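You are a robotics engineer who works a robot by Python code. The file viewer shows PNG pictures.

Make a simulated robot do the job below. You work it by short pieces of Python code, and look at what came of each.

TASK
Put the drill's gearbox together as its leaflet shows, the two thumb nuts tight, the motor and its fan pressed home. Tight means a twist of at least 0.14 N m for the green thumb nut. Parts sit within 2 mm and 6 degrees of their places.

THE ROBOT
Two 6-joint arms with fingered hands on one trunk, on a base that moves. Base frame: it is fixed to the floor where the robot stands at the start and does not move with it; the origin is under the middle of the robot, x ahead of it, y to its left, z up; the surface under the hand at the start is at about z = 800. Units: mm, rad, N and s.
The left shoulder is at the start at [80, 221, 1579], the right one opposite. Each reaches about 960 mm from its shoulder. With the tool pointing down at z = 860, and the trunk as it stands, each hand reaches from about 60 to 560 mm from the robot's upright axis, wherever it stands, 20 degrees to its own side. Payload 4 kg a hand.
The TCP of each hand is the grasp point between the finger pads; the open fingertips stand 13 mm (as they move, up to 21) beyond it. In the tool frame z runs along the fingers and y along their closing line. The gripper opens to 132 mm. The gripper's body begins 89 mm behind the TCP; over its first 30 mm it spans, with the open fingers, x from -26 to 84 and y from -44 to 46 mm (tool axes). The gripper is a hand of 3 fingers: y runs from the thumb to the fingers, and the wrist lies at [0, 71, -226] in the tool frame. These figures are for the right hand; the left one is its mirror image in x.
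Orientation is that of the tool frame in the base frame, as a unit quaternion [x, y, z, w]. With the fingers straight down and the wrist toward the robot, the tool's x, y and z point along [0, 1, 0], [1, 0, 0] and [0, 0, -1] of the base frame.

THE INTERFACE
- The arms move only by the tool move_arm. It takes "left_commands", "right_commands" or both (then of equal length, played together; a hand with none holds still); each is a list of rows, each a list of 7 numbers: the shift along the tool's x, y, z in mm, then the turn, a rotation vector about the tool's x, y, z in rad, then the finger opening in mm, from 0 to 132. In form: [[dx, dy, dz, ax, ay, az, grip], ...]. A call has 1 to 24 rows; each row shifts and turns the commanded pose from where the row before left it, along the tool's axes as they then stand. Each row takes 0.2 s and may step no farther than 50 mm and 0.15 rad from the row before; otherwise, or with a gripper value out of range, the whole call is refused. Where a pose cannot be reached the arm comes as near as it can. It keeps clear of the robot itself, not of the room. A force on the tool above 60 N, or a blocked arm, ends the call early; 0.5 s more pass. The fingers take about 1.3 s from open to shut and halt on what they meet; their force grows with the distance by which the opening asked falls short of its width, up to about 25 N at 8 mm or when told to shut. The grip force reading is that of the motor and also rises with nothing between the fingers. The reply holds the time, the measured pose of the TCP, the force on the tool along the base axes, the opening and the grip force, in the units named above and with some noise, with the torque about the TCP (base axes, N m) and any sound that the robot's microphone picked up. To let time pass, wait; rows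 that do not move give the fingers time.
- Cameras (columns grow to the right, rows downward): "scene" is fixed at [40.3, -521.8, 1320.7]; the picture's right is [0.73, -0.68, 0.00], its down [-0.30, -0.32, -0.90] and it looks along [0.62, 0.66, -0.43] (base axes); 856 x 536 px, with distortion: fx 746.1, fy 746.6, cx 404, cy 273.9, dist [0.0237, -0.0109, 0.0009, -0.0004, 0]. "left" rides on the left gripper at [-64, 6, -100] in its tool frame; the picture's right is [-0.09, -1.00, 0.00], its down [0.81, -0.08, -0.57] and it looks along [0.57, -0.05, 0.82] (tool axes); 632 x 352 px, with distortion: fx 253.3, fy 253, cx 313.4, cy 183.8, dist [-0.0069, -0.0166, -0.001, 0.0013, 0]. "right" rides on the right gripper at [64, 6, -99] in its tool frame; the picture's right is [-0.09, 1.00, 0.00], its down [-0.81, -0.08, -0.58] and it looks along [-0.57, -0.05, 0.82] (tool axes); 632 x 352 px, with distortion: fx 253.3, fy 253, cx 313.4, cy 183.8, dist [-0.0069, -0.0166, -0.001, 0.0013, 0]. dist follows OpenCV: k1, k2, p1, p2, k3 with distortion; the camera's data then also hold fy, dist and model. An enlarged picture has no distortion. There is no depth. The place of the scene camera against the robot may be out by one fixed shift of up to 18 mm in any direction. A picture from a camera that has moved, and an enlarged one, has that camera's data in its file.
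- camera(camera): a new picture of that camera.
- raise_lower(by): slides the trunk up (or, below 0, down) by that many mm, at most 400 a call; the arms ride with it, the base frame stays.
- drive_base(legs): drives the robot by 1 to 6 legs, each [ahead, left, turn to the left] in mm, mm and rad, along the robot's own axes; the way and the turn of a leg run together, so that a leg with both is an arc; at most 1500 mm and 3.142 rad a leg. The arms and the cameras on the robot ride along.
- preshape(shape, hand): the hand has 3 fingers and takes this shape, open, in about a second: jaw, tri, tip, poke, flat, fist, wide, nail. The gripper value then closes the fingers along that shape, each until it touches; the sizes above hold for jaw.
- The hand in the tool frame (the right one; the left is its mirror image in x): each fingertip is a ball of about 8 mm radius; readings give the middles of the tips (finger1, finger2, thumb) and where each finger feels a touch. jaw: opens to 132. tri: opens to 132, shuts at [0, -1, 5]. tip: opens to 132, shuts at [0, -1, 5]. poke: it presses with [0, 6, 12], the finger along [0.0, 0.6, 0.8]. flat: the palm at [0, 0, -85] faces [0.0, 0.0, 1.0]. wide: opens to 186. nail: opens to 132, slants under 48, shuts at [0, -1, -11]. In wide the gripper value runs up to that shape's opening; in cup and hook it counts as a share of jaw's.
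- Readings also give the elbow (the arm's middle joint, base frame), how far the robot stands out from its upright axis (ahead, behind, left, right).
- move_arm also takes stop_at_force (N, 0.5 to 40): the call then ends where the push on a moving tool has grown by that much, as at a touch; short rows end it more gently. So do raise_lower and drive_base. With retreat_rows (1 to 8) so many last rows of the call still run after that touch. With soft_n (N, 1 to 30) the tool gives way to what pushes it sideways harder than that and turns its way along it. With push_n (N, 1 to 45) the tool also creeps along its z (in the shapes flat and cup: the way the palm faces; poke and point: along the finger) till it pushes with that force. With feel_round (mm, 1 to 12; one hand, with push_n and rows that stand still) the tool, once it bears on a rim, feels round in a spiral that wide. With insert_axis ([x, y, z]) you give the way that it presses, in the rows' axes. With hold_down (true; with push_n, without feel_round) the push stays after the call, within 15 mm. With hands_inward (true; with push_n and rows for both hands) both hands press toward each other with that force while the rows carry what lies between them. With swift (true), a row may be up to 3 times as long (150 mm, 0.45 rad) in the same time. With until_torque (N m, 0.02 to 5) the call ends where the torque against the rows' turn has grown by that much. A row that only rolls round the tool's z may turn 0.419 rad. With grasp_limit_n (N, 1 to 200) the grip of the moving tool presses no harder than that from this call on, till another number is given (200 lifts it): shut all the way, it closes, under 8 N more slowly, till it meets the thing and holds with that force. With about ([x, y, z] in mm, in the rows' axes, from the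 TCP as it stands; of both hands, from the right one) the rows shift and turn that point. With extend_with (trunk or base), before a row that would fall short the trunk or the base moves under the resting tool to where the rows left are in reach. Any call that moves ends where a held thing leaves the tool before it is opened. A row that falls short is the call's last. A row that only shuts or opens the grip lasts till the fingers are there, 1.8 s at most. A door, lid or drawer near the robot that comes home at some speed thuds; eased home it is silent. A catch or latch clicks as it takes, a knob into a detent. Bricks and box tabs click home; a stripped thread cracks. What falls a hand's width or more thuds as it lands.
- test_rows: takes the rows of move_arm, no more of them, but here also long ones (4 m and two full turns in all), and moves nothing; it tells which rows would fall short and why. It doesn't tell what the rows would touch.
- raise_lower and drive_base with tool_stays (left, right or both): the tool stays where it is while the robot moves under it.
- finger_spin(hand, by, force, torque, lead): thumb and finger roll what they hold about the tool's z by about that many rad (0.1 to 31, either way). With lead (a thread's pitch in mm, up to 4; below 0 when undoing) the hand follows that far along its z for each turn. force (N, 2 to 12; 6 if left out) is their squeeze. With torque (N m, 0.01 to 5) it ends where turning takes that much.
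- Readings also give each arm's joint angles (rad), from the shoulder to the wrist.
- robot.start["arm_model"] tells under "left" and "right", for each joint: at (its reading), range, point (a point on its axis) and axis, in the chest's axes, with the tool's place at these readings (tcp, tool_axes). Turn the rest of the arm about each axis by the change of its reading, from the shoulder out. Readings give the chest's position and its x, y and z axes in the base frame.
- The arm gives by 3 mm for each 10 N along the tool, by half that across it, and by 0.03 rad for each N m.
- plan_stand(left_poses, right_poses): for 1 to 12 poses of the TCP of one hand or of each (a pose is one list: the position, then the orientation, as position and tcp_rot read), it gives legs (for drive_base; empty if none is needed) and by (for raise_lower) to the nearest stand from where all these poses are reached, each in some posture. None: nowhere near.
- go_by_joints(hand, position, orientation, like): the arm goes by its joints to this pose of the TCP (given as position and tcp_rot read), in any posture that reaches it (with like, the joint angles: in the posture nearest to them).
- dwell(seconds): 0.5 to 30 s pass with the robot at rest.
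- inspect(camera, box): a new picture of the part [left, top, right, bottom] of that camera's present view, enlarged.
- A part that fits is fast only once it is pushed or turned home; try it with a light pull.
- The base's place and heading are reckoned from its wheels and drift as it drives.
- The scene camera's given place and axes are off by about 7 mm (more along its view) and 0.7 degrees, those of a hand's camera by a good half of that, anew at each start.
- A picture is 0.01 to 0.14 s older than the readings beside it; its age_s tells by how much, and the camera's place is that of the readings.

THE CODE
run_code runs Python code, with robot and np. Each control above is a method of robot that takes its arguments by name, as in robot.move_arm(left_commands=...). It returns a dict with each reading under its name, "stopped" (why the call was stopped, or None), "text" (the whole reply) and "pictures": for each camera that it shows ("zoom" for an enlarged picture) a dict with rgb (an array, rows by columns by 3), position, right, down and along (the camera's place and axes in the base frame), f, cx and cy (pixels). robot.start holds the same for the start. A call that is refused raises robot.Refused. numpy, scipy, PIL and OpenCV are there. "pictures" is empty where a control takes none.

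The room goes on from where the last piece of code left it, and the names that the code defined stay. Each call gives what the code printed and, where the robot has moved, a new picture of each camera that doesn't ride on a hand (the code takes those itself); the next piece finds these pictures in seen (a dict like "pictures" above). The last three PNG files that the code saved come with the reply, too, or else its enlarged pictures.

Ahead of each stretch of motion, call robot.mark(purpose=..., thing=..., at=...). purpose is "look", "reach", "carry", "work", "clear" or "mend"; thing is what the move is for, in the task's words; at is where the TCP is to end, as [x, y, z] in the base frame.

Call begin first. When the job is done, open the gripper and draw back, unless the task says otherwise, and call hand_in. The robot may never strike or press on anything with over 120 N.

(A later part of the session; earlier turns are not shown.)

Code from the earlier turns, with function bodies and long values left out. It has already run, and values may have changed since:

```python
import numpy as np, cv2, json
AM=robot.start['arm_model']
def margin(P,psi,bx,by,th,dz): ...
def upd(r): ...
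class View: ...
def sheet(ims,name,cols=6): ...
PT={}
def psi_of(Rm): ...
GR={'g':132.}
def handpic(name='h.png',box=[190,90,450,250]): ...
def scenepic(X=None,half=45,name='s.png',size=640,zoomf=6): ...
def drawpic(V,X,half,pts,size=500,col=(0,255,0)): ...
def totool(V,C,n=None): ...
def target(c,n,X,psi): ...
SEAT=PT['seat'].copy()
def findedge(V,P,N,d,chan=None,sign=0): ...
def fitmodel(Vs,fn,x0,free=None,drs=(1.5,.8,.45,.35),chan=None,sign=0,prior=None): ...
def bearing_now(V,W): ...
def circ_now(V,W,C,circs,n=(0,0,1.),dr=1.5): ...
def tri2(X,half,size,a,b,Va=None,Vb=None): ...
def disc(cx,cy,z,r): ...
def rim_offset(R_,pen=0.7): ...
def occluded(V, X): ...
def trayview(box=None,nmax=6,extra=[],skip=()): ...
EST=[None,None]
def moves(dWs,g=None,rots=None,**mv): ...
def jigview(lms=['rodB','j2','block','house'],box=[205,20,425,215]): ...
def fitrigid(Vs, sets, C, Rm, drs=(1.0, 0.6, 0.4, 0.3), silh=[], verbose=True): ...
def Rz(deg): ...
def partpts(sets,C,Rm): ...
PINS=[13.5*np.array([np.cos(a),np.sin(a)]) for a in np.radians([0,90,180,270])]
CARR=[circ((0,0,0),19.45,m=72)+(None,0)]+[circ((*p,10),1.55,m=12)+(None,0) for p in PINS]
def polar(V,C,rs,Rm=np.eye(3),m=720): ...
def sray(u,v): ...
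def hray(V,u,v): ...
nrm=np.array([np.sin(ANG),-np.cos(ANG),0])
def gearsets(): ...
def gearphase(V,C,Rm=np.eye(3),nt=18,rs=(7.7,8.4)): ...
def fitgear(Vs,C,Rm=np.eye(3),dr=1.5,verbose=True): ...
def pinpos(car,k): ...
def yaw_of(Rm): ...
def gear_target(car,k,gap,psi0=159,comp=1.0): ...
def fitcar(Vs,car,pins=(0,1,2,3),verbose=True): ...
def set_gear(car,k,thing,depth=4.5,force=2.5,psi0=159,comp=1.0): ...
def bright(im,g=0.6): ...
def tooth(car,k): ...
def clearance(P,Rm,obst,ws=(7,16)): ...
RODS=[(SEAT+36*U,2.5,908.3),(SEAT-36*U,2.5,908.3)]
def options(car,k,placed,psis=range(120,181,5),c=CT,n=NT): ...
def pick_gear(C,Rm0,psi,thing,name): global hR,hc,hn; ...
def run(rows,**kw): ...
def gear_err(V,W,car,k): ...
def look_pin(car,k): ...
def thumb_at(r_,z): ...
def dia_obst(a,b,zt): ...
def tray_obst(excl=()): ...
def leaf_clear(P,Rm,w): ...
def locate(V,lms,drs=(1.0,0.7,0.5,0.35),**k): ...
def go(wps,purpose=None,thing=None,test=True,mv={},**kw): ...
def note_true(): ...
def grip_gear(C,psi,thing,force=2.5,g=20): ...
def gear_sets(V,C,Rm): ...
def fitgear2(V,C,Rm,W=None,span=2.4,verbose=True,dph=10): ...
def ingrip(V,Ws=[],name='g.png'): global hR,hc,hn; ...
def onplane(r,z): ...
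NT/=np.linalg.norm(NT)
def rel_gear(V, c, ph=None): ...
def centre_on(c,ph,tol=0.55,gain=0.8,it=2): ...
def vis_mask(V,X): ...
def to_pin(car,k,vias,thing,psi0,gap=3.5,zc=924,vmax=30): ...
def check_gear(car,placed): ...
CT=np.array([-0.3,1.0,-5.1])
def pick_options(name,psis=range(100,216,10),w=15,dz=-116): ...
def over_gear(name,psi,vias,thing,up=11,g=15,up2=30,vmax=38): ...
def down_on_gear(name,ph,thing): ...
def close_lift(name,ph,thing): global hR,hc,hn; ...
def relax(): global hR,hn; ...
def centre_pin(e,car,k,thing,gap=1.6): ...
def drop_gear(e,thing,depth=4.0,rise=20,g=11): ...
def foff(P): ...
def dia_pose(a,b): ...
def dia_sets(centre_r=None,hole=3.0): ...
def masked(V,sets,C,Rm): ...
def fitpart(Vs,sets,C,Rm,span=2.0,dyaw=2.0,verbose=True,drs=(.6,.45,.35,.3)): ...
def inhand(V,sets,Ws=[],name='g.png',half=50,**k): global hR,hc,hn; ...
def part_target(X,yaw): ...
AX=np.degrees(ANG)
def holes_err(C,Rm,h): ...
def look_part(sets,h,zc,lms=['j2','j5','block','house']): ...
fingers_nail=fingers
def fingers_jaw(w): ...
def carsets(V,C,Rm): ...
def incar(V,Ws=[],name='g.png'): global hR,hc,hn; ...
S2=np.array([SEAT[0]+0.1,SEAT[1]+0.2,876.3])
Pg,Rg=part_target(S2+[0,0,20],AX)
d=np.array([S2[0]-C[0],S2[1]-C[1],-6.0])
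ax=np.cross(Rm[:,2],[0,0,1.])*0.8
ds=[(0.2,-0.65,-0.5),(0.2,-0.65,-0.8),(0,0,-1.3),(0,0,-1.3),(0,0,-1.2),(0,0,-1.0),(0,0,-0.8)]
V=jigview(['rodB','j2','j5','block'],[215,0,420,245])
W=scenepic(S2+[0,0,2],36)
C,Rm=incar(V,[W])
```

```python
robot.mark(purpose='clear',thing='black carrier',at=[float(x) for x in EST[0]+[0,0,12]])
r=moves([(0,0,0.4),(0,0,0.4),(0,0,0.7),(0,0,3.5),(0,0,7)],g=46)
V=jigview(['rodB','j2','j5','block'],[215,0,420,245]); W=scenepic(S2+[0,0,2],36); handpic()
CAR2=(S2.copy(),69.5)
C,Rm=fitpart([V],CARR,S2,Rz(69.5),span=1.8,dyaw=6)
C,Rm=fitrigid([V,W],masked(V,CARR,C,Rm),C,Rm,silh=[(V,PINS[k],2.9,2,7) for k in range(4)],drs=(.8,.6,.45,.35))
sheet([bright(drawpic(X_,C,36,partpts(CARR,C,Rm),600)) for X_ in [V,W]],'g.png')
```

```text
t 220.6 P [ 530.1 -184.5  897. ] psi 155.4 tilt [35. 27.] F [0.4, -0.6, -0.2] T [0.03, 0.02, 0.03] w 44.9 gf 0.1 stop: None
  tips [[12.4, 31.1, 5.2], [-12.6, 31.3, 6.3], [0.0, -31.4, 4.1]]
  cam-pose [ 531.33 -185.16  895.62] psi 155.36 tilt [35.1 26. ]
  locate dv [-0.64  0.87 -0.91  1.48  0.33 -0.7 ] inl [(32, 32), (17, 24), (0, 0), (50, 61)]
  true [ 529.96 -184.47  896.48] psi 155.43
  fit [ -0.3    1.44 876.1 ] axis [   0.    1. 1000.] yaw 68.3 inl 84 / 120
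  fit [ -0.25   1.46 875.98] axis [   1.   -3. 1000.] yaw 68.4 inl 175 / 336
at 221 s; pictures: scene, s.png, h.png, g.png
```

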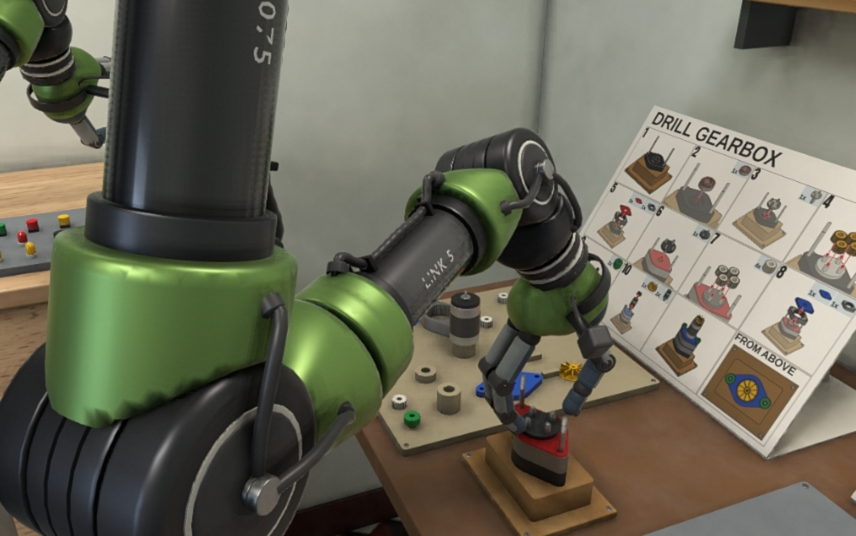

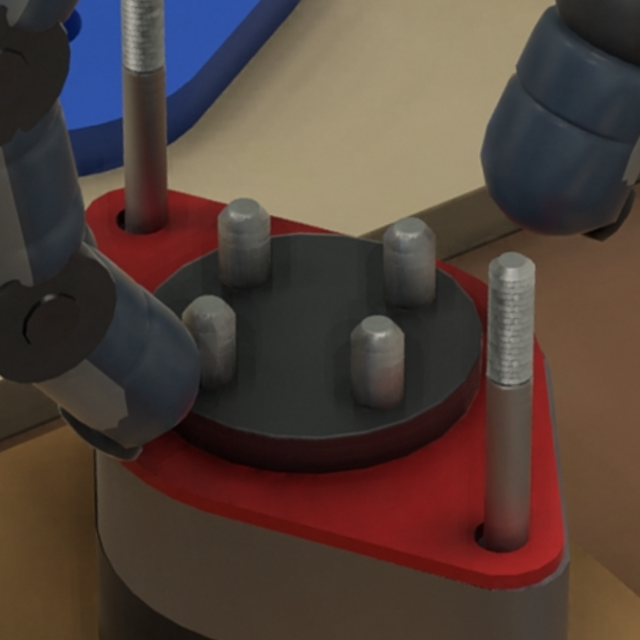

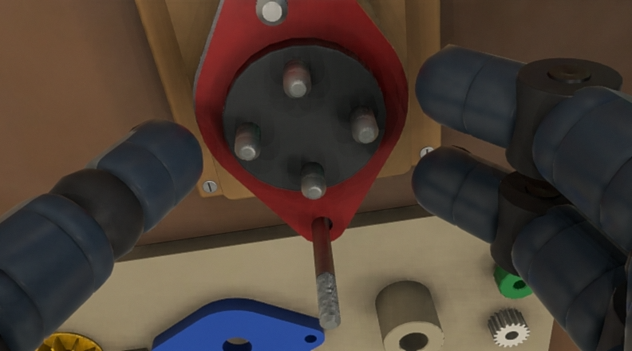

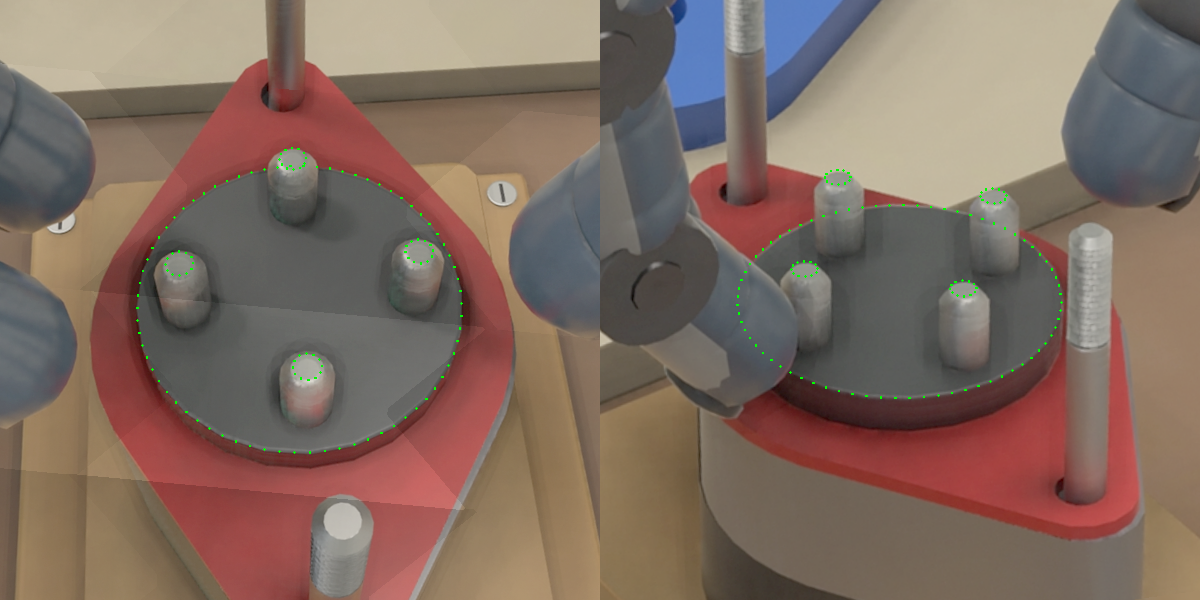

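```python
Ck=C.copy(); Pt,Rt=EST
d=Ck-(Pt+Rt@np.array([-0.7,1.8,9.7])); print(d)
robot.mark(purpose='mend',thing='black carrier',at=[float(x) for x in Pt+d])
r=moves([d*[.5,.5,.35],d*[.5,.5,.35],d*[0,0,.2],d*[0,0,.1]],g=42,stop_at_force=2.5)
r=run([[0,0,0,0,0,0,0]],grasp_limit_n=3)
def carnow(C,yw,name='g.png',pins=(0,1,2,3)):
    V=jigview(['rodB','j2','j5','block'],[215,0,420,245]); W=View('scene'); W.grab3(C,32,dz=12)
    C,Rm=fitpart([V],CARR,C,Rz(yw),span=1.8,dyaw=3,verbose=False)
    C,Rm=fitrigid([V,W],masked(V,CARR,C,Rm),C,Rm,silh=[(V,PINS[k],2.9,2,7) for k in pins],drs=(.8,.6,.45,.35))
    sheet([bright(drawpic(X_,C,36,partpts(CARR,C,Rm),600)) for X_ in [V,W]],name); return V,W,C,Rm
V,W,C,Rm=carnow(Ck,68.4); print(totool(V,C))
```

```text
[  1.88   1.19 -10.9 ]
t 221.7 P [ 532.4 -182.7  886.8] psi 155.3 tilt [35. 27.] F [0.1, 0.6, -0.8] T [0.01, -0.01, 0.02] w 41.9 gf 0.0 stop: None
  tips [[12.1, 29.6, 4.8], [-11.7, 29.0, 5.1], [0.5, -30.0, 3.9]]
  cam-pose [ 533.12 -185.46  885.83] psi 155.25 tilt [34.7 28.2]
t 223.1 P [ 532.4 -183.4  887.6] psi 155.3 tilt [35. 27.] F [0.8, -1.1, 1.9] T [0.06, 0.08, 0.01] w 25.7 gf 3.3 stop: None
  tips [[12.4, 18.7, 4.0], [-12.5, 19.3, 4.7], [0.6, -19.9, 3.2]]
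  > right_mean force: [-0.35, -0.19, 1.8]
  > right_touch: [[7.2, 18.8, 13.7], [-6.9, 18.4, 14.1], [-2.5, -16.5, 4.5]]
  cam-pose [ 533.47 -185.38  887.44] psi 155.28 tilt [36.4 24.4]
  locate dv [-0.    1.07 -1.08  1.33  0.63  1.04] inl [(32, 32), (17, 24), (0, 0), (45, 54)]
  true [ 532.76 -183.68  887.03] psi 155.36
  fit [  1.78   1.2  875.7 ] axis [   2.   -6. 1000.] yaw 73.1 inl 135 / 286
[-1.24  0.8  11.4 ]
at 223 s; pictures: scene, g.png
```

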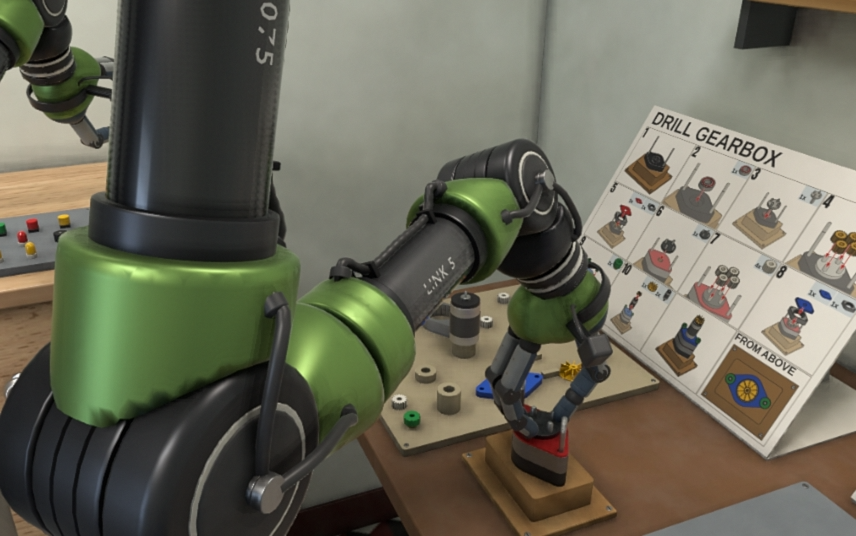

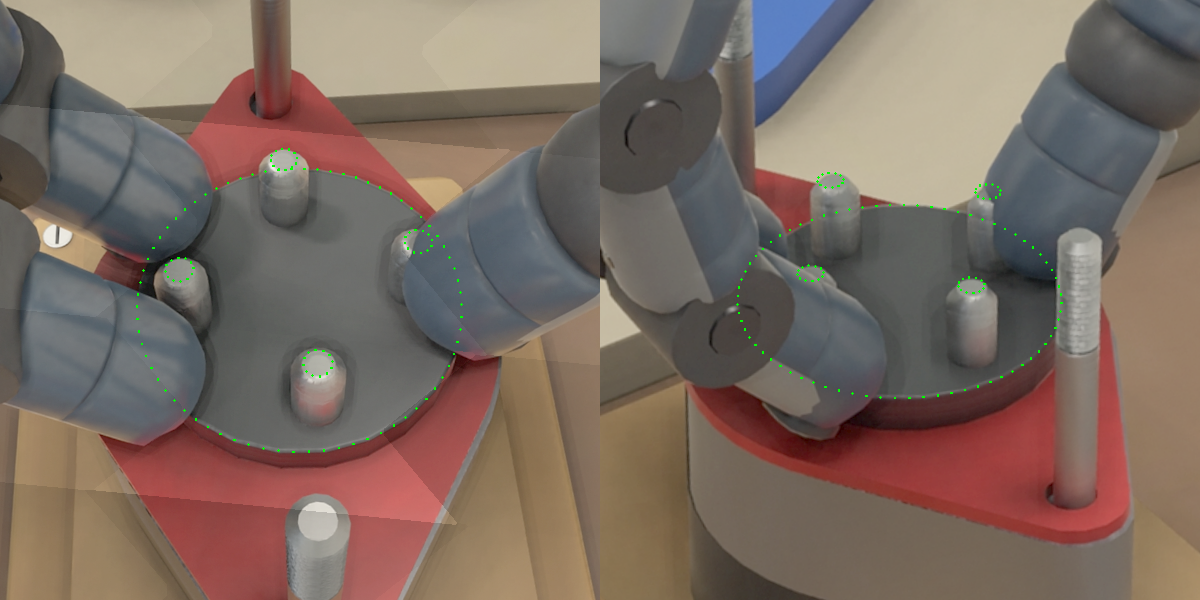

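```python
d=np.r_[SEAT[:2]-C[:2],0]*0.95
robot.mark(purpose='mend',thing='black carrier',at=[float(x) for x in EST[0]+d])
r=moves([d*.35,d*.35,d*.3])
V,W,C,Rm=carnow(C+d,73.1,pins=(0,2)); print(totool(V,C))
```

```text
t 224.2 P [ 532.4 -184.5  888. ] psi 155.4 tilt [35. 27.] F [-0.6, 0.2, 2.4] T [0.0, 0.01, -0.01] w 22.3 gf 3.4 stop: None
  tips [[11.8, 17.0, 4.8], [-11.7, 17.5, 4.7], [-0.2, -19.0, 3.0]]
  > right_touch: [[8.1, 15.0, 12.9], [-7.9, 17.0, 12.5], [-1.4, -19.3, 12.0]]
  cam-pose [ 532.14 -186.24  886.2 ] psi 155.31 tilt [36.6 26.4]
  locate dv [-0.37  0.07 -1.81  1.71  1.04 -0.33] inl [(32, 32), (17, 24), (0, 0), (46, 55)]
  true [ 531.04 -184.82  887.17] psi 155.40
  fit [  1.77   0.41 876.13] axis [ -13.    4. 1000.] yaw 76.6 inl 92 / 220
[-2.29 -0.62 11.08]
at 224 s; pictures: scene, g.png
```

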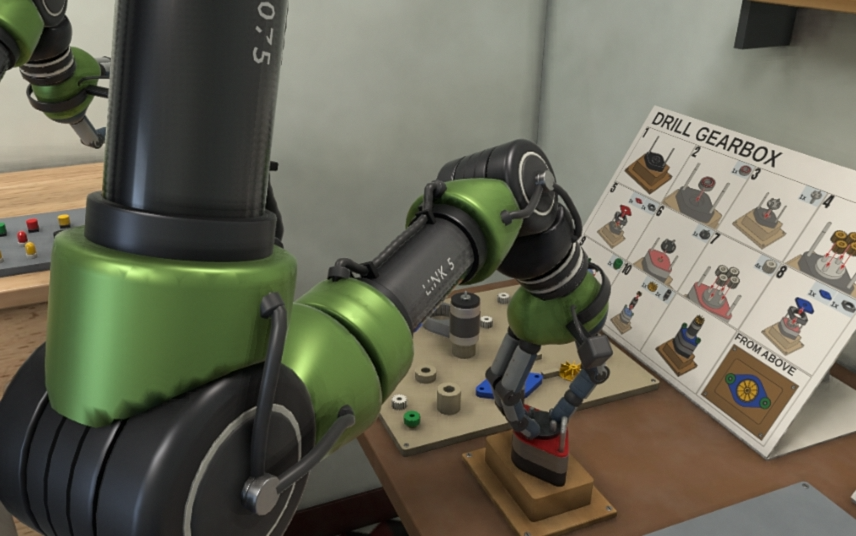

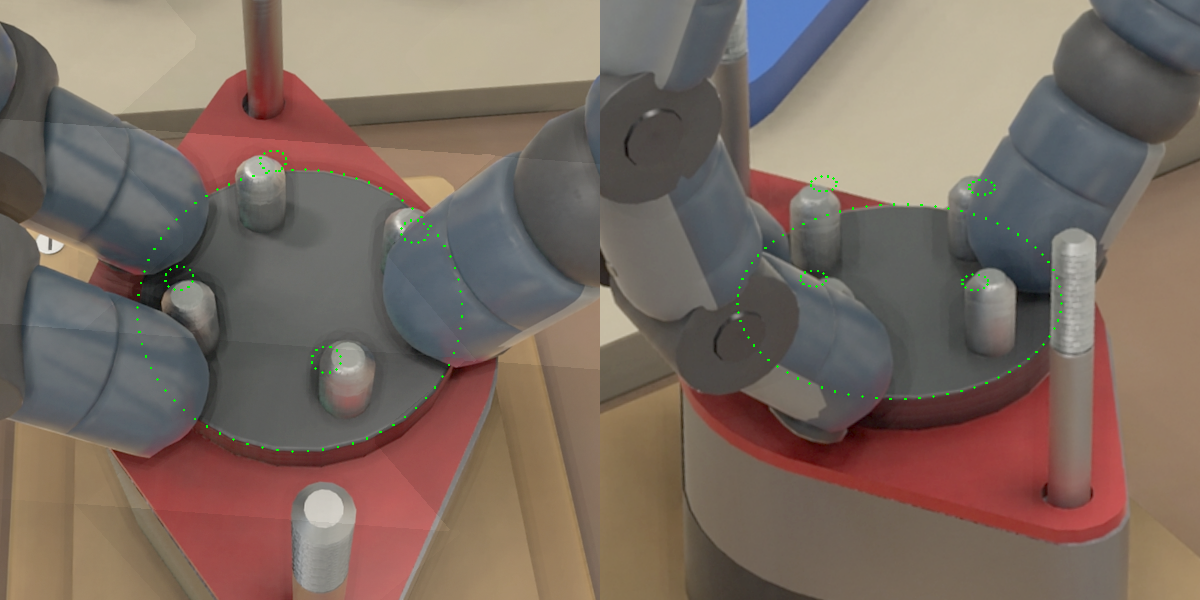

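```python
for yw in (82,86,90):
    C1_,R1_=fitrigid([V,W],masked(V,CARR,C,Rz(yw)),np.r_[C[:2],876],Rz(yw),silh=[(V,PINS[k],2.9,2,7) for k in (0,2)],drs=(1.0,.8,.6,.45,.35))
C,Rm=fitrigid([V,W],masked(V,CARR,C,Rz(86)),np.r_[C[:2],876],Rz(86),silh=[(V,PINS[k],2.9,2,7) for k in (0,2)],drs=(1.0,.8,.6,.45,.35))
sheet([bright(drawpic(X_,C,36,partpts(CARR,C,Rm),600)) for X_ in [V,W]],'g.png'); print(totool(V,C))
```

```text
fit [  2.06   0.5  875.82] axis [  -6.    4. 1000.] yaw 84.9 inl 119 / 228
  fit [  2.06   0.52 875.78] axis [  -4.    3. 1000.] yaw 84.9 inl 119 / 232
  fit [  2.06   0.52 875.78] axis [  -4.    3. 1000.] yaw 84.9 inl 119 / 234
  fit [  2.06   0.52 875.78] axis [  -4.    3. 1000.] yaw 84.9 inl 119 / 232
[-2.5  -0.85 11.42]
at 224 s; pictures: g.png
```

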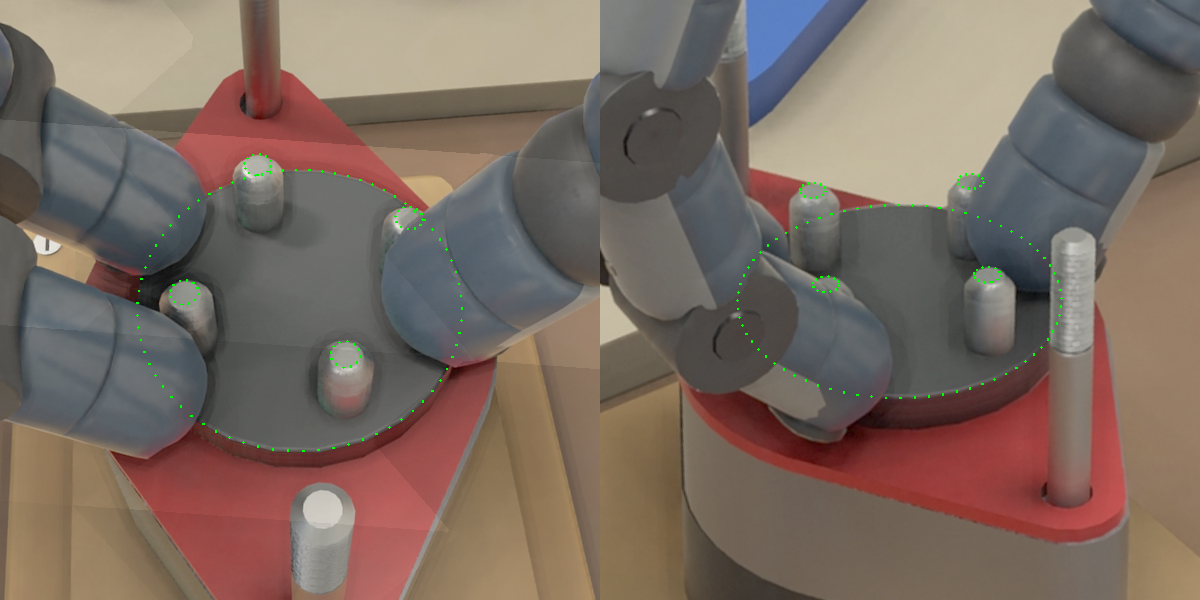

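```python
P0=EST[0].copy(); n=4; ds=[]; prev=P0
for i in range(1,n+1):
    s_=i/n; P_=C+np.r_[(SEAT[:2]-C[:2])*s_,0]+Rz(-15*s_)@(P0-C)+[0,0,0.4]; ds.append(P_-prev); prev=P_
robot.mark(purpose='mend',thing='black carrier',at=[float(x) for x in prev])
r=moves(ds,rots=[(0,0,np.radians(-15/n))]*n)
def carnow(C,yw,name='g.png',pins=(0,1,2,3),dyaw=10):
    V=jigview(['rodB','j2','j5','block'],[195,0,430,245]); W=View('scene'); W.grab3(C,32,dz=12); best=None
    C,Rm=fitpart([V],CARR,C,Rz(yw),span=2.4,dyaw=dyaw,verbose=False)
    C,Rm=fitrigid([V,W],masked(V,CARR,C,Rm),C,Rm,silh=[(V,PINS[k],2.9,2,7) for k in pins],drs=(1.0,.8,.6,.45,.35))
    sheet([bright(drawpic(X_,C,36,partpts(CARR,C,Rm),600)) for X_ in [V,W]],name); return V,W,C,Rm
V,W,C,Rm=carnow(np.r_[SEAT[:2]+[0.7,0.2],875.9],74,pins=(0,2)); print(totool(V,C))
```

```text
t 225.6 P [ 530.1 -184.6  887.9] psi 140.1 tilt [44. 10.] F [-0.3, 1.3, 0.8] T [0.01, 0.03, -0.02] w 22.1 gf 2.5 stop: None
  tips [[11.8, 17.0, 4.8], [-11.7, 17.5, 4.7], [0.3, -20.4, 3.6]]
  > right_touch: [[6.8, 15.3, 11.5], [-6.8, 16.9, 13.9], [-1.6, -21.3, 13.5]]
  cam-pose [ 530.52 -184.33  887.78] psi 139.92 tilt [43.6 10.8]
  locate dv [-0.99  0.65 -2.81  0.9  -1.24 -0.37] inl [(32, 32), (18, 24), (0, 0), (42, 53)]
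  true [ 529.05 -184.43  887.44] psi 140.07
  fit [  0.65   0.22 875.95] axis [  -0.    5. 1000.] yaw 70.1 inl 123 / 236
[-2.3  -0.96 11.54]
at 226 s; pictures: scene, g.png
```

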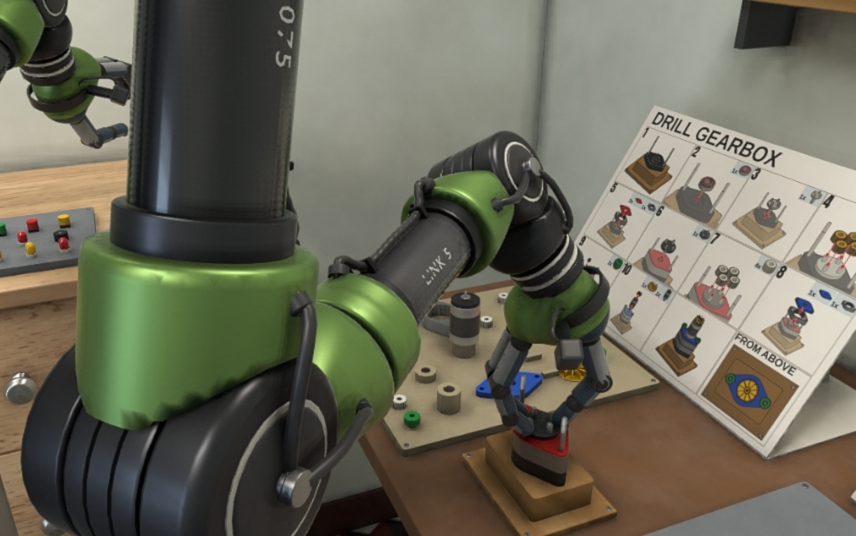

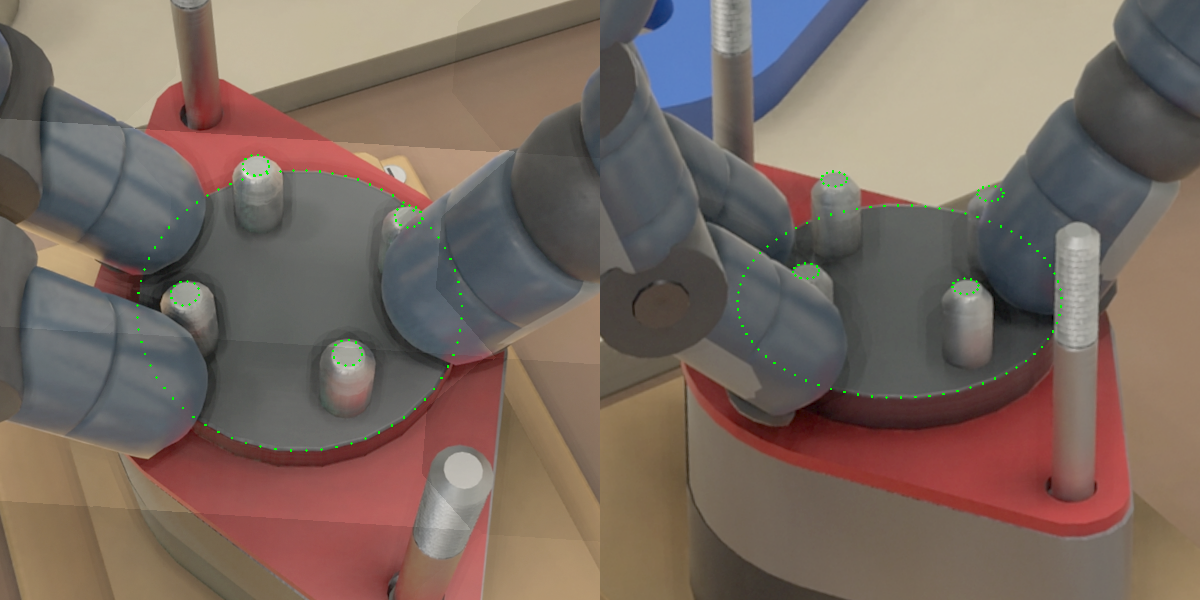

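```python
robot.mark(purpose='clear',thing='black carrier',at=[float(x) for x in EST[0]+[0,0,14]])
r=moves([(-0.45,-0.15,0.2),(0,0,0.2),(0,0,1.2),(0,0,2),(0,0,4),(0,0,6)],g=[0,0,40,40,40,40])
V,W,C,Rm=carnow(np.r_[SEAT[:2],875.9],70)
```

```text
t 227.4 P [ 527.7 -186.1  901. ] psi 140.1 tilt [44. 10.] F [0.1, 0.5, 0.0] T [0.01, 0.02, 0.03] w 40.6 gf 0.0 stop: None
  tips [[11.4, 28.4, 4.9], [-11.7, 28.2, 4.4], [0.7, -28.7, 3.8]]
  cam-pose [ 529.54 -185.41  899.35] psi 139.97 tilt [44.5 10.3]
  locate dv [-0.02  0.99 -2.56  1.83 -0.69 -1.1 ] inl [(32, 32), (17, 24), (0, 0), (49, 56)]
  true [ 527.34 -184.9   899.9 ] psi 140.12
  fit [  0.37   0.39 875.97] axis [   4.   -0. 1000.] yaw 70.4 inl 187 / 336
at 227 s; pictures: scene, g.png
```

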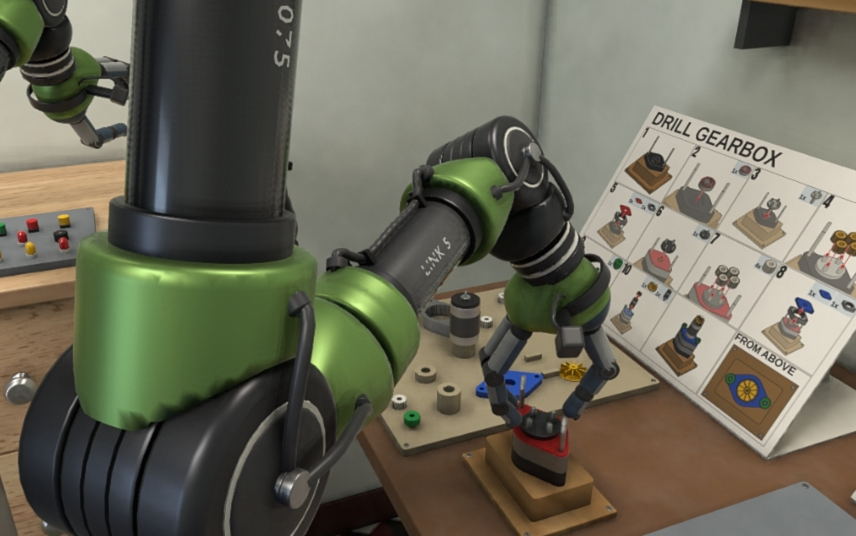

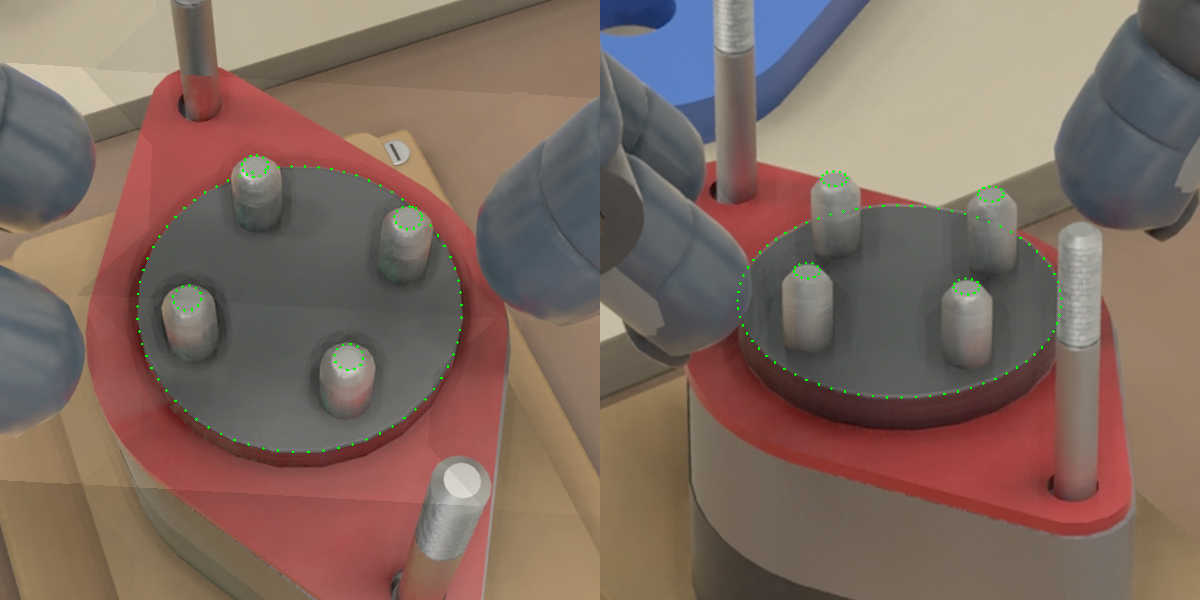

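```python
CAR2=(np.r_[C[:2],876.0],70.4); PLACED=[]; fingers=fingers_nail; JL=['rodB','j2','j5','block']
for n in ['w1','w2','w3','w4']: print(n,pick_options(n,psis=range(80,231,10)))
for k,pl in ((0,[]),(2,[]),(1,[0,2]),(3,[0,2,1]),(0,[1,3]),(2,[1,3,0]),(1,[]),(3,[1])):
    print(k,pl,options(CAR2,k,pl,psis=range(120,181,10)))
print(RODS)
```

```text
w1 [(80, 50.5, 66.5, -50.57), (90, 52.3, 68.7, -44.7), (100, 50.0, 67.9, -38.06), (110, 48.0, 63.4, -30.77), (120, 46.4, 58.0, -23.0), (130, 40.8, 53.6, -14.9), (140, 35.9, 50.4, -6.66), (150, 32.8, 48.5, 0.03), (160, 27.5, 47.9, 0.54), (170, 23.6, 48.6, 0.66), (180, 21.2, 50.7, 0.74), (190, 21.1, 54.1, 0.53), (200, 23.1, 58.6, 0.21), (210, 21.8, 64.0, -11.04), (220, 21.0, 68.3, 0.2), (230, 22.4, 67.8, 0.52)]
w2 [(80, 2.3, 114.1, -9.34), (90, -2.9, 116.3, -3.58), (100, -4.6, 115.5, 0.4), (110, -4.7, 111.0, 0.45), (120, -4.7, 105.6, 0.47), (130, -4.6, 101.2, 0.49), (140, -4.6, 98.0, 0.5), (150, -4.7, 96.1, 0.8), (160, -4.6, 95.5, 0.91), (170, -4.6, 96.2, 0.94), (180, -6.6, 98.3, 0.73), (190, -8.7, 101.7, 0.48), (200, -4.4, 106.2, 0.21), (210, -8.7, 111.6, -9.59), (220, -6.3, 115.9, 0.13), (230, 1.1, 115.4, 0.42)]
w3 [(80, -9.8, 139.5, 0.07), (90, -9.8, 141.8, 0.14), (100, -9.8, 141.0, 0.22), (110, -9.8, 136.5, 0.31), (120, -9.8, 131.1, 0.42), (130, -9.8, 126.7, 0.48), (140, -6.1, 123.5, 0.64), (150, 1.1, 121.5, 0.76), (160, 2.0, 120.9, 0.88), (170, -0.5, 121.7, 0.82), (180, -1.2, 123.8, 0.6), (190, -1.2, 127.1, 0.35), (200, -1.2, 131.6, 0.06), (210, -0.2, 137.1, -3.13), (220, 0.6, 141.3, 0.26), (230, 1.5, 140.8, 0.53)]
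w4 [(80, 4.8, 267.0, -29.84), (90, 6.1, 269.2, -16.49), (100, 8.1, 268.4, -1.06), (110, 7.0, 264.0, 0.08), (120, 3.7, 258.5, 0.18), (130, 2.2, 254.1, 0.28), (140, 2.5, 250.9, 0.39), (150, 4.6, 249.0, 0.51), (160, 8.3, 248.4, 0.64), (170, 7.6, 249.2, 0.77), (180, 5.8, 251.2, 0.79), (190, 3.2, 254.6, 0.77), (200, 0.3, 259.1, 0.54), (210, -2.0, 264.6, 0.25), (220, -2.7, 268.8, -5.7), (230, -2.5, 268.3, 0.13)]
0 [] [(120, 6.75, -4.8), (130, 6.75, -2.7), (140, 6.75, -1.1), (150, 6.75, 0.8), (160, 6.75, 3.1), (170, 6.75, 5.5), (180, 6.75, 8.0)]
2 [] [(120, 6.75, 7.4), (130, 6.75, 10.0), (140, 6.75, 7.6), (150, 6.75, 5.1), (160, 6.75, 2.6), (170, 6.75, 0.4), (180, 6.75, -1.3)]
1 [0, 2] [(120, 6.75, 9.8), (130, 6.75, 14.6), (140, 6.75, 17.7), (150, 6.75, 19.8), (160, 6.75, 21.5), (170, 6.75, 19.2), (180, 6.75, 17.0)]
3 [0, 2, 1] [(120, 6.75, -1.5), (130, 6.75, 2.5), (140, 6.75, 6.9), (150, 6.75, 10.6), (160, 6.75, 13.4), (170, 6.75, 11.0), (180, 6.75, 7.0)]
0 [1, 3] [(120, 6.75, -4.8), (130, 6.75, -2.7), (140, 6.75, -1.1), (150, 6.75, 0.8), (160, 6.75, 3.1), (170, 6.75, 5.5), (180, 6.75, 8.0)]
2 [1, 3, 0] [(120, 6.75, 7.4), (130, 6.75, 10.0), (140, 6.75, 7.6), (150, 6.75, 5.1), (160, 6.75, 2.6), (170, 6.75, 0.4), (180, 6.75, -1.3)]
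1 [] [(120, 6.75, 9.8), (130, 6.75, 14.6), (140, 6.75, 17.7), (150, 6.75, 19.8), (160, 6.75, 21.5), (170, 6.75, 19.2), (180, 6.75, 17.0)]
3 [1] [(120, 6.75, -1.5), (130, 6.75, 2.5), (140, 6.75, 6.9), (150, 6.75, 10.6), (160, 6.75, 13.4), (170, 6.75, 11.0), (180, 6.75, 7.0)]
[(array([ 543.36, -149.38,  851.21]), 2.5, 908.3), (array([ 517.65, -216.63,  851.21]), 2.5, 908.3)]
at 227 s; pictures: none, as the robot has not moved
```

```python
def breakdown(name,psi,w=15,c=CT,n=NT):
    Pg,Rg=target(c,n,PT[name],psi); out=[]
    for ob in tray_obst([name]):
        out.append((round(float(clearance(Pg,Rg,[ob],(2,w))),1),np.round(ob[0][:2]).tolist(),round(float(ob[1]),1),ob[2]))
    return sorted(out)[:4]
for psi in (150,155,160,165): print('w3',psi,breakdown('w3',psi))
for psi in (60,70,80,175,180): print('w2',psi,breakdown('w2',psi))
for dz in (-116,-150,-180): print(dz,pick_options('w2',psis=range(50,101,10),dz=dz))
print(pick_options('w2',psis=range(230,400,15)))
print(nrm, AM['right']['range'])
```

```text
w3 150 [(1.1, [651.0, 26.0], 18.0, 887), (3.7, [632.0, -64.0], 26.0, 817), (6.4, [651.0, 26.0], 13.5, 830), (8.0, [641.0, -68.0], 21.2, 817)]
w3 155 [(2.9, [632.0, -64.0], 26.0, 817), (4.8, [651.0, 26.0], 18.0, 887), (7.1, [641.0, -68.0], 21.2, 817), (7.4, [624.0, -61.0], 21.2, 817)]
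w3 160 [(2.0, [632.0, -64.0], 26.0, 817), (6.4, [624.0, -61.0], 21.2, 817), (6.4, [641.0, -68.0], 21.2, 817), (7.6, [651.0, 26.0], 18.0, 887)]
w3 165 [(0.8, [632.0, -64.0], 26.0, 817), (5.4, [624.0, -61.0], 21.2, 817), (5.7, [641.0, -68.0], 21.2, 817), (10.0, [616.0, -57.0], 16.5, 817)]
w2 60 [(12.5, [682.0, 99.0], 26.0, 827), (15.6, [679.0, 90.0], 21.2, 827), (18.4, [686.0, 107.0], 21.2, 827), (19.3, [676.0, 82.0], 16.5, 827)]
w2 70 [(8.0, [682.0, 99.0], 26.0, 827), (12.5, [686.0, 107.0], 21.2, 827), (13.0, [679.0, 90.0], 21.2, 827), (17.7, [676.0, 82.0], 16.5, 827)]
w2 80 [(2.3, [682.0, 99.0], 26.0, 827), (6.6, [686.0, 107.0], 21.2, 827), (8.4, [679.0, 90.0], 21.2, 827), (12.9, [689.0, 116.0], 16.5, 827)]
w2 175 [(-4.4, [676.0, 82.0], 16.5, 827), (-3.9, [679.0, 90.0], 21.2, 827), (-3.4, [651.0, 26.0], 18.0, 887), (-3.4, [673.0, 73.0], 11.8, 827)]
w2 180 [(-6.6, [651.0, 26.0], 18.0, 887), (-3.5, [676.0, 82.0], 16.5, 827), (-3.1, [673.0, 73.0], 11.8, 827), (-2.1, [679.0, 90.0], 21.2, 827)]
-116 [(50, 12.8, 105.1, -20.74), (60, 12.5, 109.7, -17.99), (70, 8.0, 112.1, -14.17), (80, 2.3, 114.1, -9.34), (90, -2.9, 116.3, -3.58), (100, -4.6, 115.5, 0.4)]
-150 [(50, 12.8, 105.1, -8.18), (60, 12.5, 109.7, -5.35), (70, 8.0, 112.1, -1.41), (80, 2.3, 114.1, 0.21), (90, -2.9, 116.3, 0.22), (100, -4.6, 115.5, 0.27)]
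-180 [(50, 12.8, 105.1, 0.03), (60, 12.5, 109.7, 0.02), (70, 8.0, 112.1, 0.03), (80, 2.3, 114.1, 0.06), (90, -2.9, 116.3, 0.11), (100, -4.6, 115.5, 0.18)]
[(230, 1.1, 115.4, 0.42), (245, 15.6, 112.2, 0.78), (260, 18.0, 108.7, 0.94), (275, 12.2, 101.5, 0.49), (290, 8.1, 96.0, 0.49), (305, 5.8, 90.5, 0.46), (320, 5.8, 87.1, 0.43), (335, 7.4, 87.2, -5.36), (350, 9.7, 86.9, -13.25), (365, 2.5, 88.5, -18.92), (380, -2.4, 93.5, -22.13), (395, 2.1, 98.8, -22.74)]
[ 0.93 -0.36  0.  ] [[-1.8675, 1.8675], [-1.15192, 2.16421], [0.0, 0.0], [0.03491, 2.56563], [-2.86234, 2.86234], [-2.00713, 2.00713], [-3.00197, 3.00197]]
at 227 s; pictures: none, as the robot has not moved
```

```python
r=go([((526,-180,934),150,40)],'clear','black carrier',vmax=20)
r=upd(robot.preshape(shape='nail',hand='right')); GR['g']=132
V,ph=over_gear('w4',162,[((519,-80,918),160,15)],'white gear',vmax=32)
```

```text
t 228.3 P [ 526.3 -180.6  935.8] psi 150.3 tilt [-0.  4.] F [0.0, -0.3, -0.5] T [0.04, 0.02, 0.0] w 40.6 gf 0.1 stop: None
  tips [[11.4, 28.4, 4.9], [-11.7, 28.2, 4.4], [0.7, -28.7, 3.8]]
  cam-pose [ 526.67 -181.93  934.25] psi 150.06 tilt [0.6 2.1]
t 231.8 P [513.3   0.2 824.7] psi 162.0 tilt [-21. -52.] F [0.3, 0.7, 0.3] T [0.03, -0.01, -0.01] w 15.3 gf 0.1 stop: None
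  tips [[11.5, 16.1, -11.0], [-11.9, 16.5, -10.3], [-0.7, -16.7, -12.0]]
  cam-pose [513.6    0.65 824.33] psi 161.89 tilt [-19.3 -55.4]
  lm ['nut2', 'blA', 'blC', 'w3', 's2', 'w1']
  locate dv [ 1.67  1.18 -3.06 -0.49  0.05  1.19] inl [(17, 32), (22, 32), (32, 32), (32, 32), (13, 27), (2, 4)]
  true [514.23   1.   823.32] psi 162.07
  fit [-16.61 181.52 818.75] axis [  -3.   -2. 1000.] yaw 9.1 inl 117 / 120
  moved by [ 0.05  0.01 -0.28] in tool [ 2.45 -0.17  4.6 ]
at 232 s; pictures: scene, h.png
```

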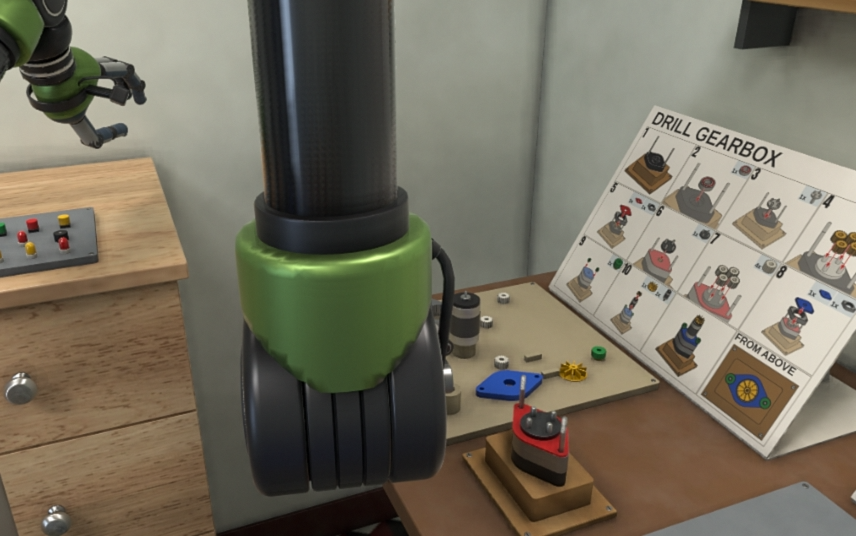

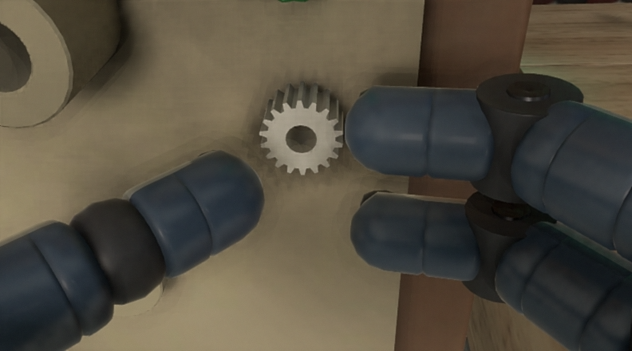

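```python
ph=down_on_gear('w4',ph,'white gear'); handpic()
```

```text
t 232.7 P [515.4  -3.8 814.9] psi 162.0 tilt [-21. -52.] F [-0.5, 0.8, 0.0] T [0.04, 0.03, 0.01] w 14.9 gf 0.0 stop: None
  tips [[11.5, 16.1, -11.0], [-11.9, 16.5, -10.3], [-0.7, -16.7, -12.0]]
  cam-pose [515.25  -4.37 815.72] psi 161.86 tilt [-20.3 -53.6]
  gear in tool [-0.53  2.5  -3.4 ] tilt [-1. -2.] true [516.24  -2.84 815.78]
t 233.5 P [514.   -4.1 815.4] psi 162.0 tilt [-21. -52.] F [-0.6, 0.5, -0.3] T [0.03, 0.01, 0.01] w 14.9 gf 0.0 stop: None
  tips [[11.5, 16.1, -11.0], [-11.9, 16.5, -10.3], [-0.7, -16.7, -12.0]]
  cam-pose [513.41  -5.   814.86] psi 162.03 tilt [-21.4 -53.8]
  gear in tool [-1.2   0.32 -5.02] tilt [-2. -1.] true [514.05  -2.84 814.04]
t 233.9 P [513.5  -3.7 814.2] psi 162.0 tilt [-21. -52.] F [-0.1, 0.2, -0.5] T [-0.06, -0.01, 0.01] w 14.9 gf 0.1 stop: None
  tips [[11.5, 16.1, -11.0], [-11.9, 16.5, -10.3], [-0.7, -16.7, -12.0]]
  cam-pose [513.36  -3.48 813.  ] psi 161.99 tilt [-22.1 -53. ]
  gear in tool [-0.55  0.64 -5.47] tilt [-2. -1.] true [514.57  -2.33 813.61]
at 234 s; pictures: scene, h.png
```

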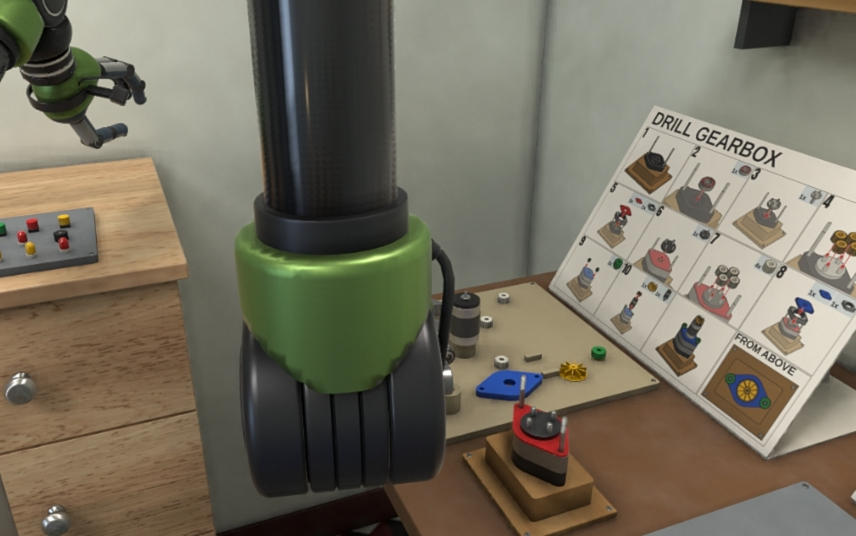

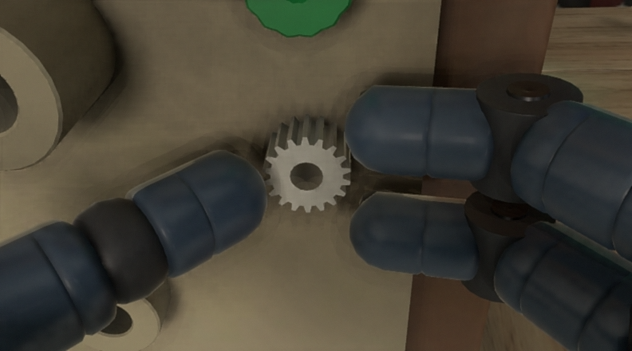

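```python
V=close_lift('w4',ph,'white gear')
```

```text
t 235.1 P [514.6  -2.8 814.9] psi 162.0 tilt [-21. -52.] F [-0.3, 1.0, 2.1] T [0.02, 0.0, 0.01] w 1.7 gf 5.1 stop: None
  tips [[12.1, 7.9, -11.1], [-11.1, 10.5, -10.1], [0.0, -9.8, -11.5]]
  > right_mean force: [0.08, 0.21, 1.2]
  > right_touch: [[6.3, 2.3, -2.9], [-6.4, 5.5, -3.1], [0.1, -6.5, -2.7]]
  cam-pose [515.43  -3.47 813.94] psi 161.92 tilt [-19.6 -53.1]
t 236.5 P [515.3  -2.9 828.5] psi 162.0 tilt [-21. -52.] F [-0.1, 0.4, 0.5] T [0.0, 0.02, 0.0] w 1.8 gf 5.0 stop: None
  tips [[12.1, 7.9, -11.1], [-11.1, 10.5, -10.1], [0.0, -9.8, -11.5]]
  > right_touch: [[7.4, 2.0, -3.0], [-7.2, 4.8, -2.9], [-0.2, -7.3, -2.6]]
  cam-pose [515.18  -3.54 826.79] psi 162.05 tilt [-20.8 -53.8]
  fit [-16.24 180.84 831.43] axis [ 30.  14. 999.] yaw 5.8 inl 51 / 76
  in hand [-1.    1.03 -4.72] [ -19.  -82. -996.]
at 237 s; pictures: scene, g.png
```

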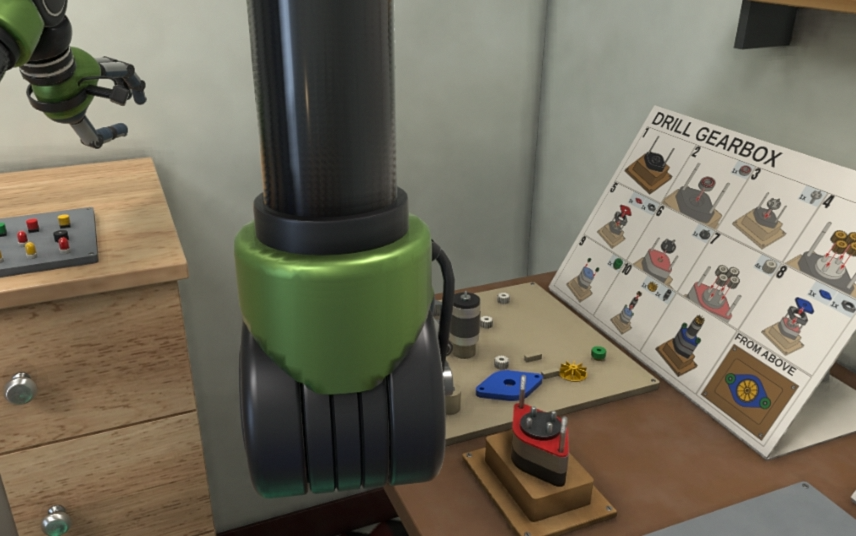

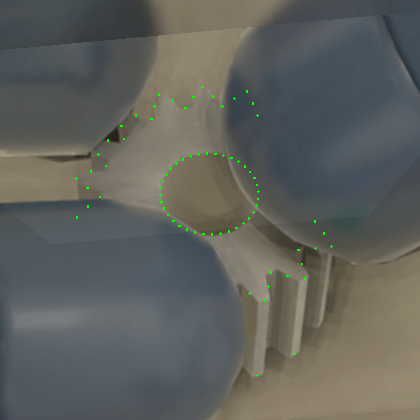

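```python
relax()
for k,p0 in ((0,168),(1,158),(2,143),(3,160)):
    Pg,Rg=gear_target(CAR2,k,3.5,p0); print(k,Pg,psi_of(Rg),clearance(Pg,Rg,RODS,(2,)),clearance(Pg-[0,0,7.5],Rg,RODS,(2,11)),margin(Pg,psi_of(Rg),96.5,-61.6,0.44,-116)[1:])
```

```text
0 [ 536.59 -171.11  894.87] 171.32405933030958 6.494387575653801 6.494387575653801 (np.float64(1.1942652529115865e-12), np.float64(0.3833518699623193))
1 [ 519.11 -179.49  894.87] 161.32405933030958 20.871858591972863 20.871858591972863 (np.float64(8.434888427977007e-13), np.float64(0.3794621029699887))
2 [ 527.04 -196.88  894.87] 151.3240593303096 4.4676341322956015 4.4676341322956015 (np.float64(3.7348884551305237e-13), np.float64(0.3970825766360404))
3 [ 544.55 -188.55  894.87] 161.32405933030955 12.982545988285349 12.982545988285349 (np.float64(4.863813525723555e-13), np.float64(0.4172388907282336))
at 237 s; pictures: none, as the robot has not moved
```

```python
Pg,Rg=gear_target(CAR2,0,3.5,168)
V,W,e=to_pin(CAR2,0,[((517,-25,880),EST[1],0),((526,-110,930),Rg,0)],'white gear',168,gap=4.5,zc=928)
```

```text
psi 171.32405933030958 [(171, 5.5, 8.4)]
t 239.3 P [ 536.5 -170.6  898. ] psi 171.2 tilt [-17. -72.] F [-0.4, -0.4, -0.1] T [-0.03, 0.01, -0.01] w 1.7 gf 3.8 stop: None
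  tips [[11.6, 8.6, -11.2], [-12.6, 9.0, -11.3], [0.4, -9.2, -11.9]]
  > right_touch: [[6.6, 2.7, -3.2], [-7.5, 3.8, -2.7], [-0.3, -6.8, -2.5]]
  cam-pose [ 537.76 -172.58  895.8 ] psi 171.16 tilt [-17.5 -72.5]
  locate dv [-0.38 -0.37 -1.32  1.58  1.87  0.62] inl [(32, 32), (0, 0), (0, 0), (29, 36)]
  true [ 536.71 -170.33  896.29] psi 171.21
  fit [  5.16  12.94 901.33] axis [104. -37. 994.] yaw 6.3 inl 43 / 75
  in hand [-0.06  0.7  -5.11] [  27. -183. -983.]
  bottom vs pin [-0.77  0.2   5.39] phase err -8.8
at 239 s; pictures: scene, s.png, g.png
```

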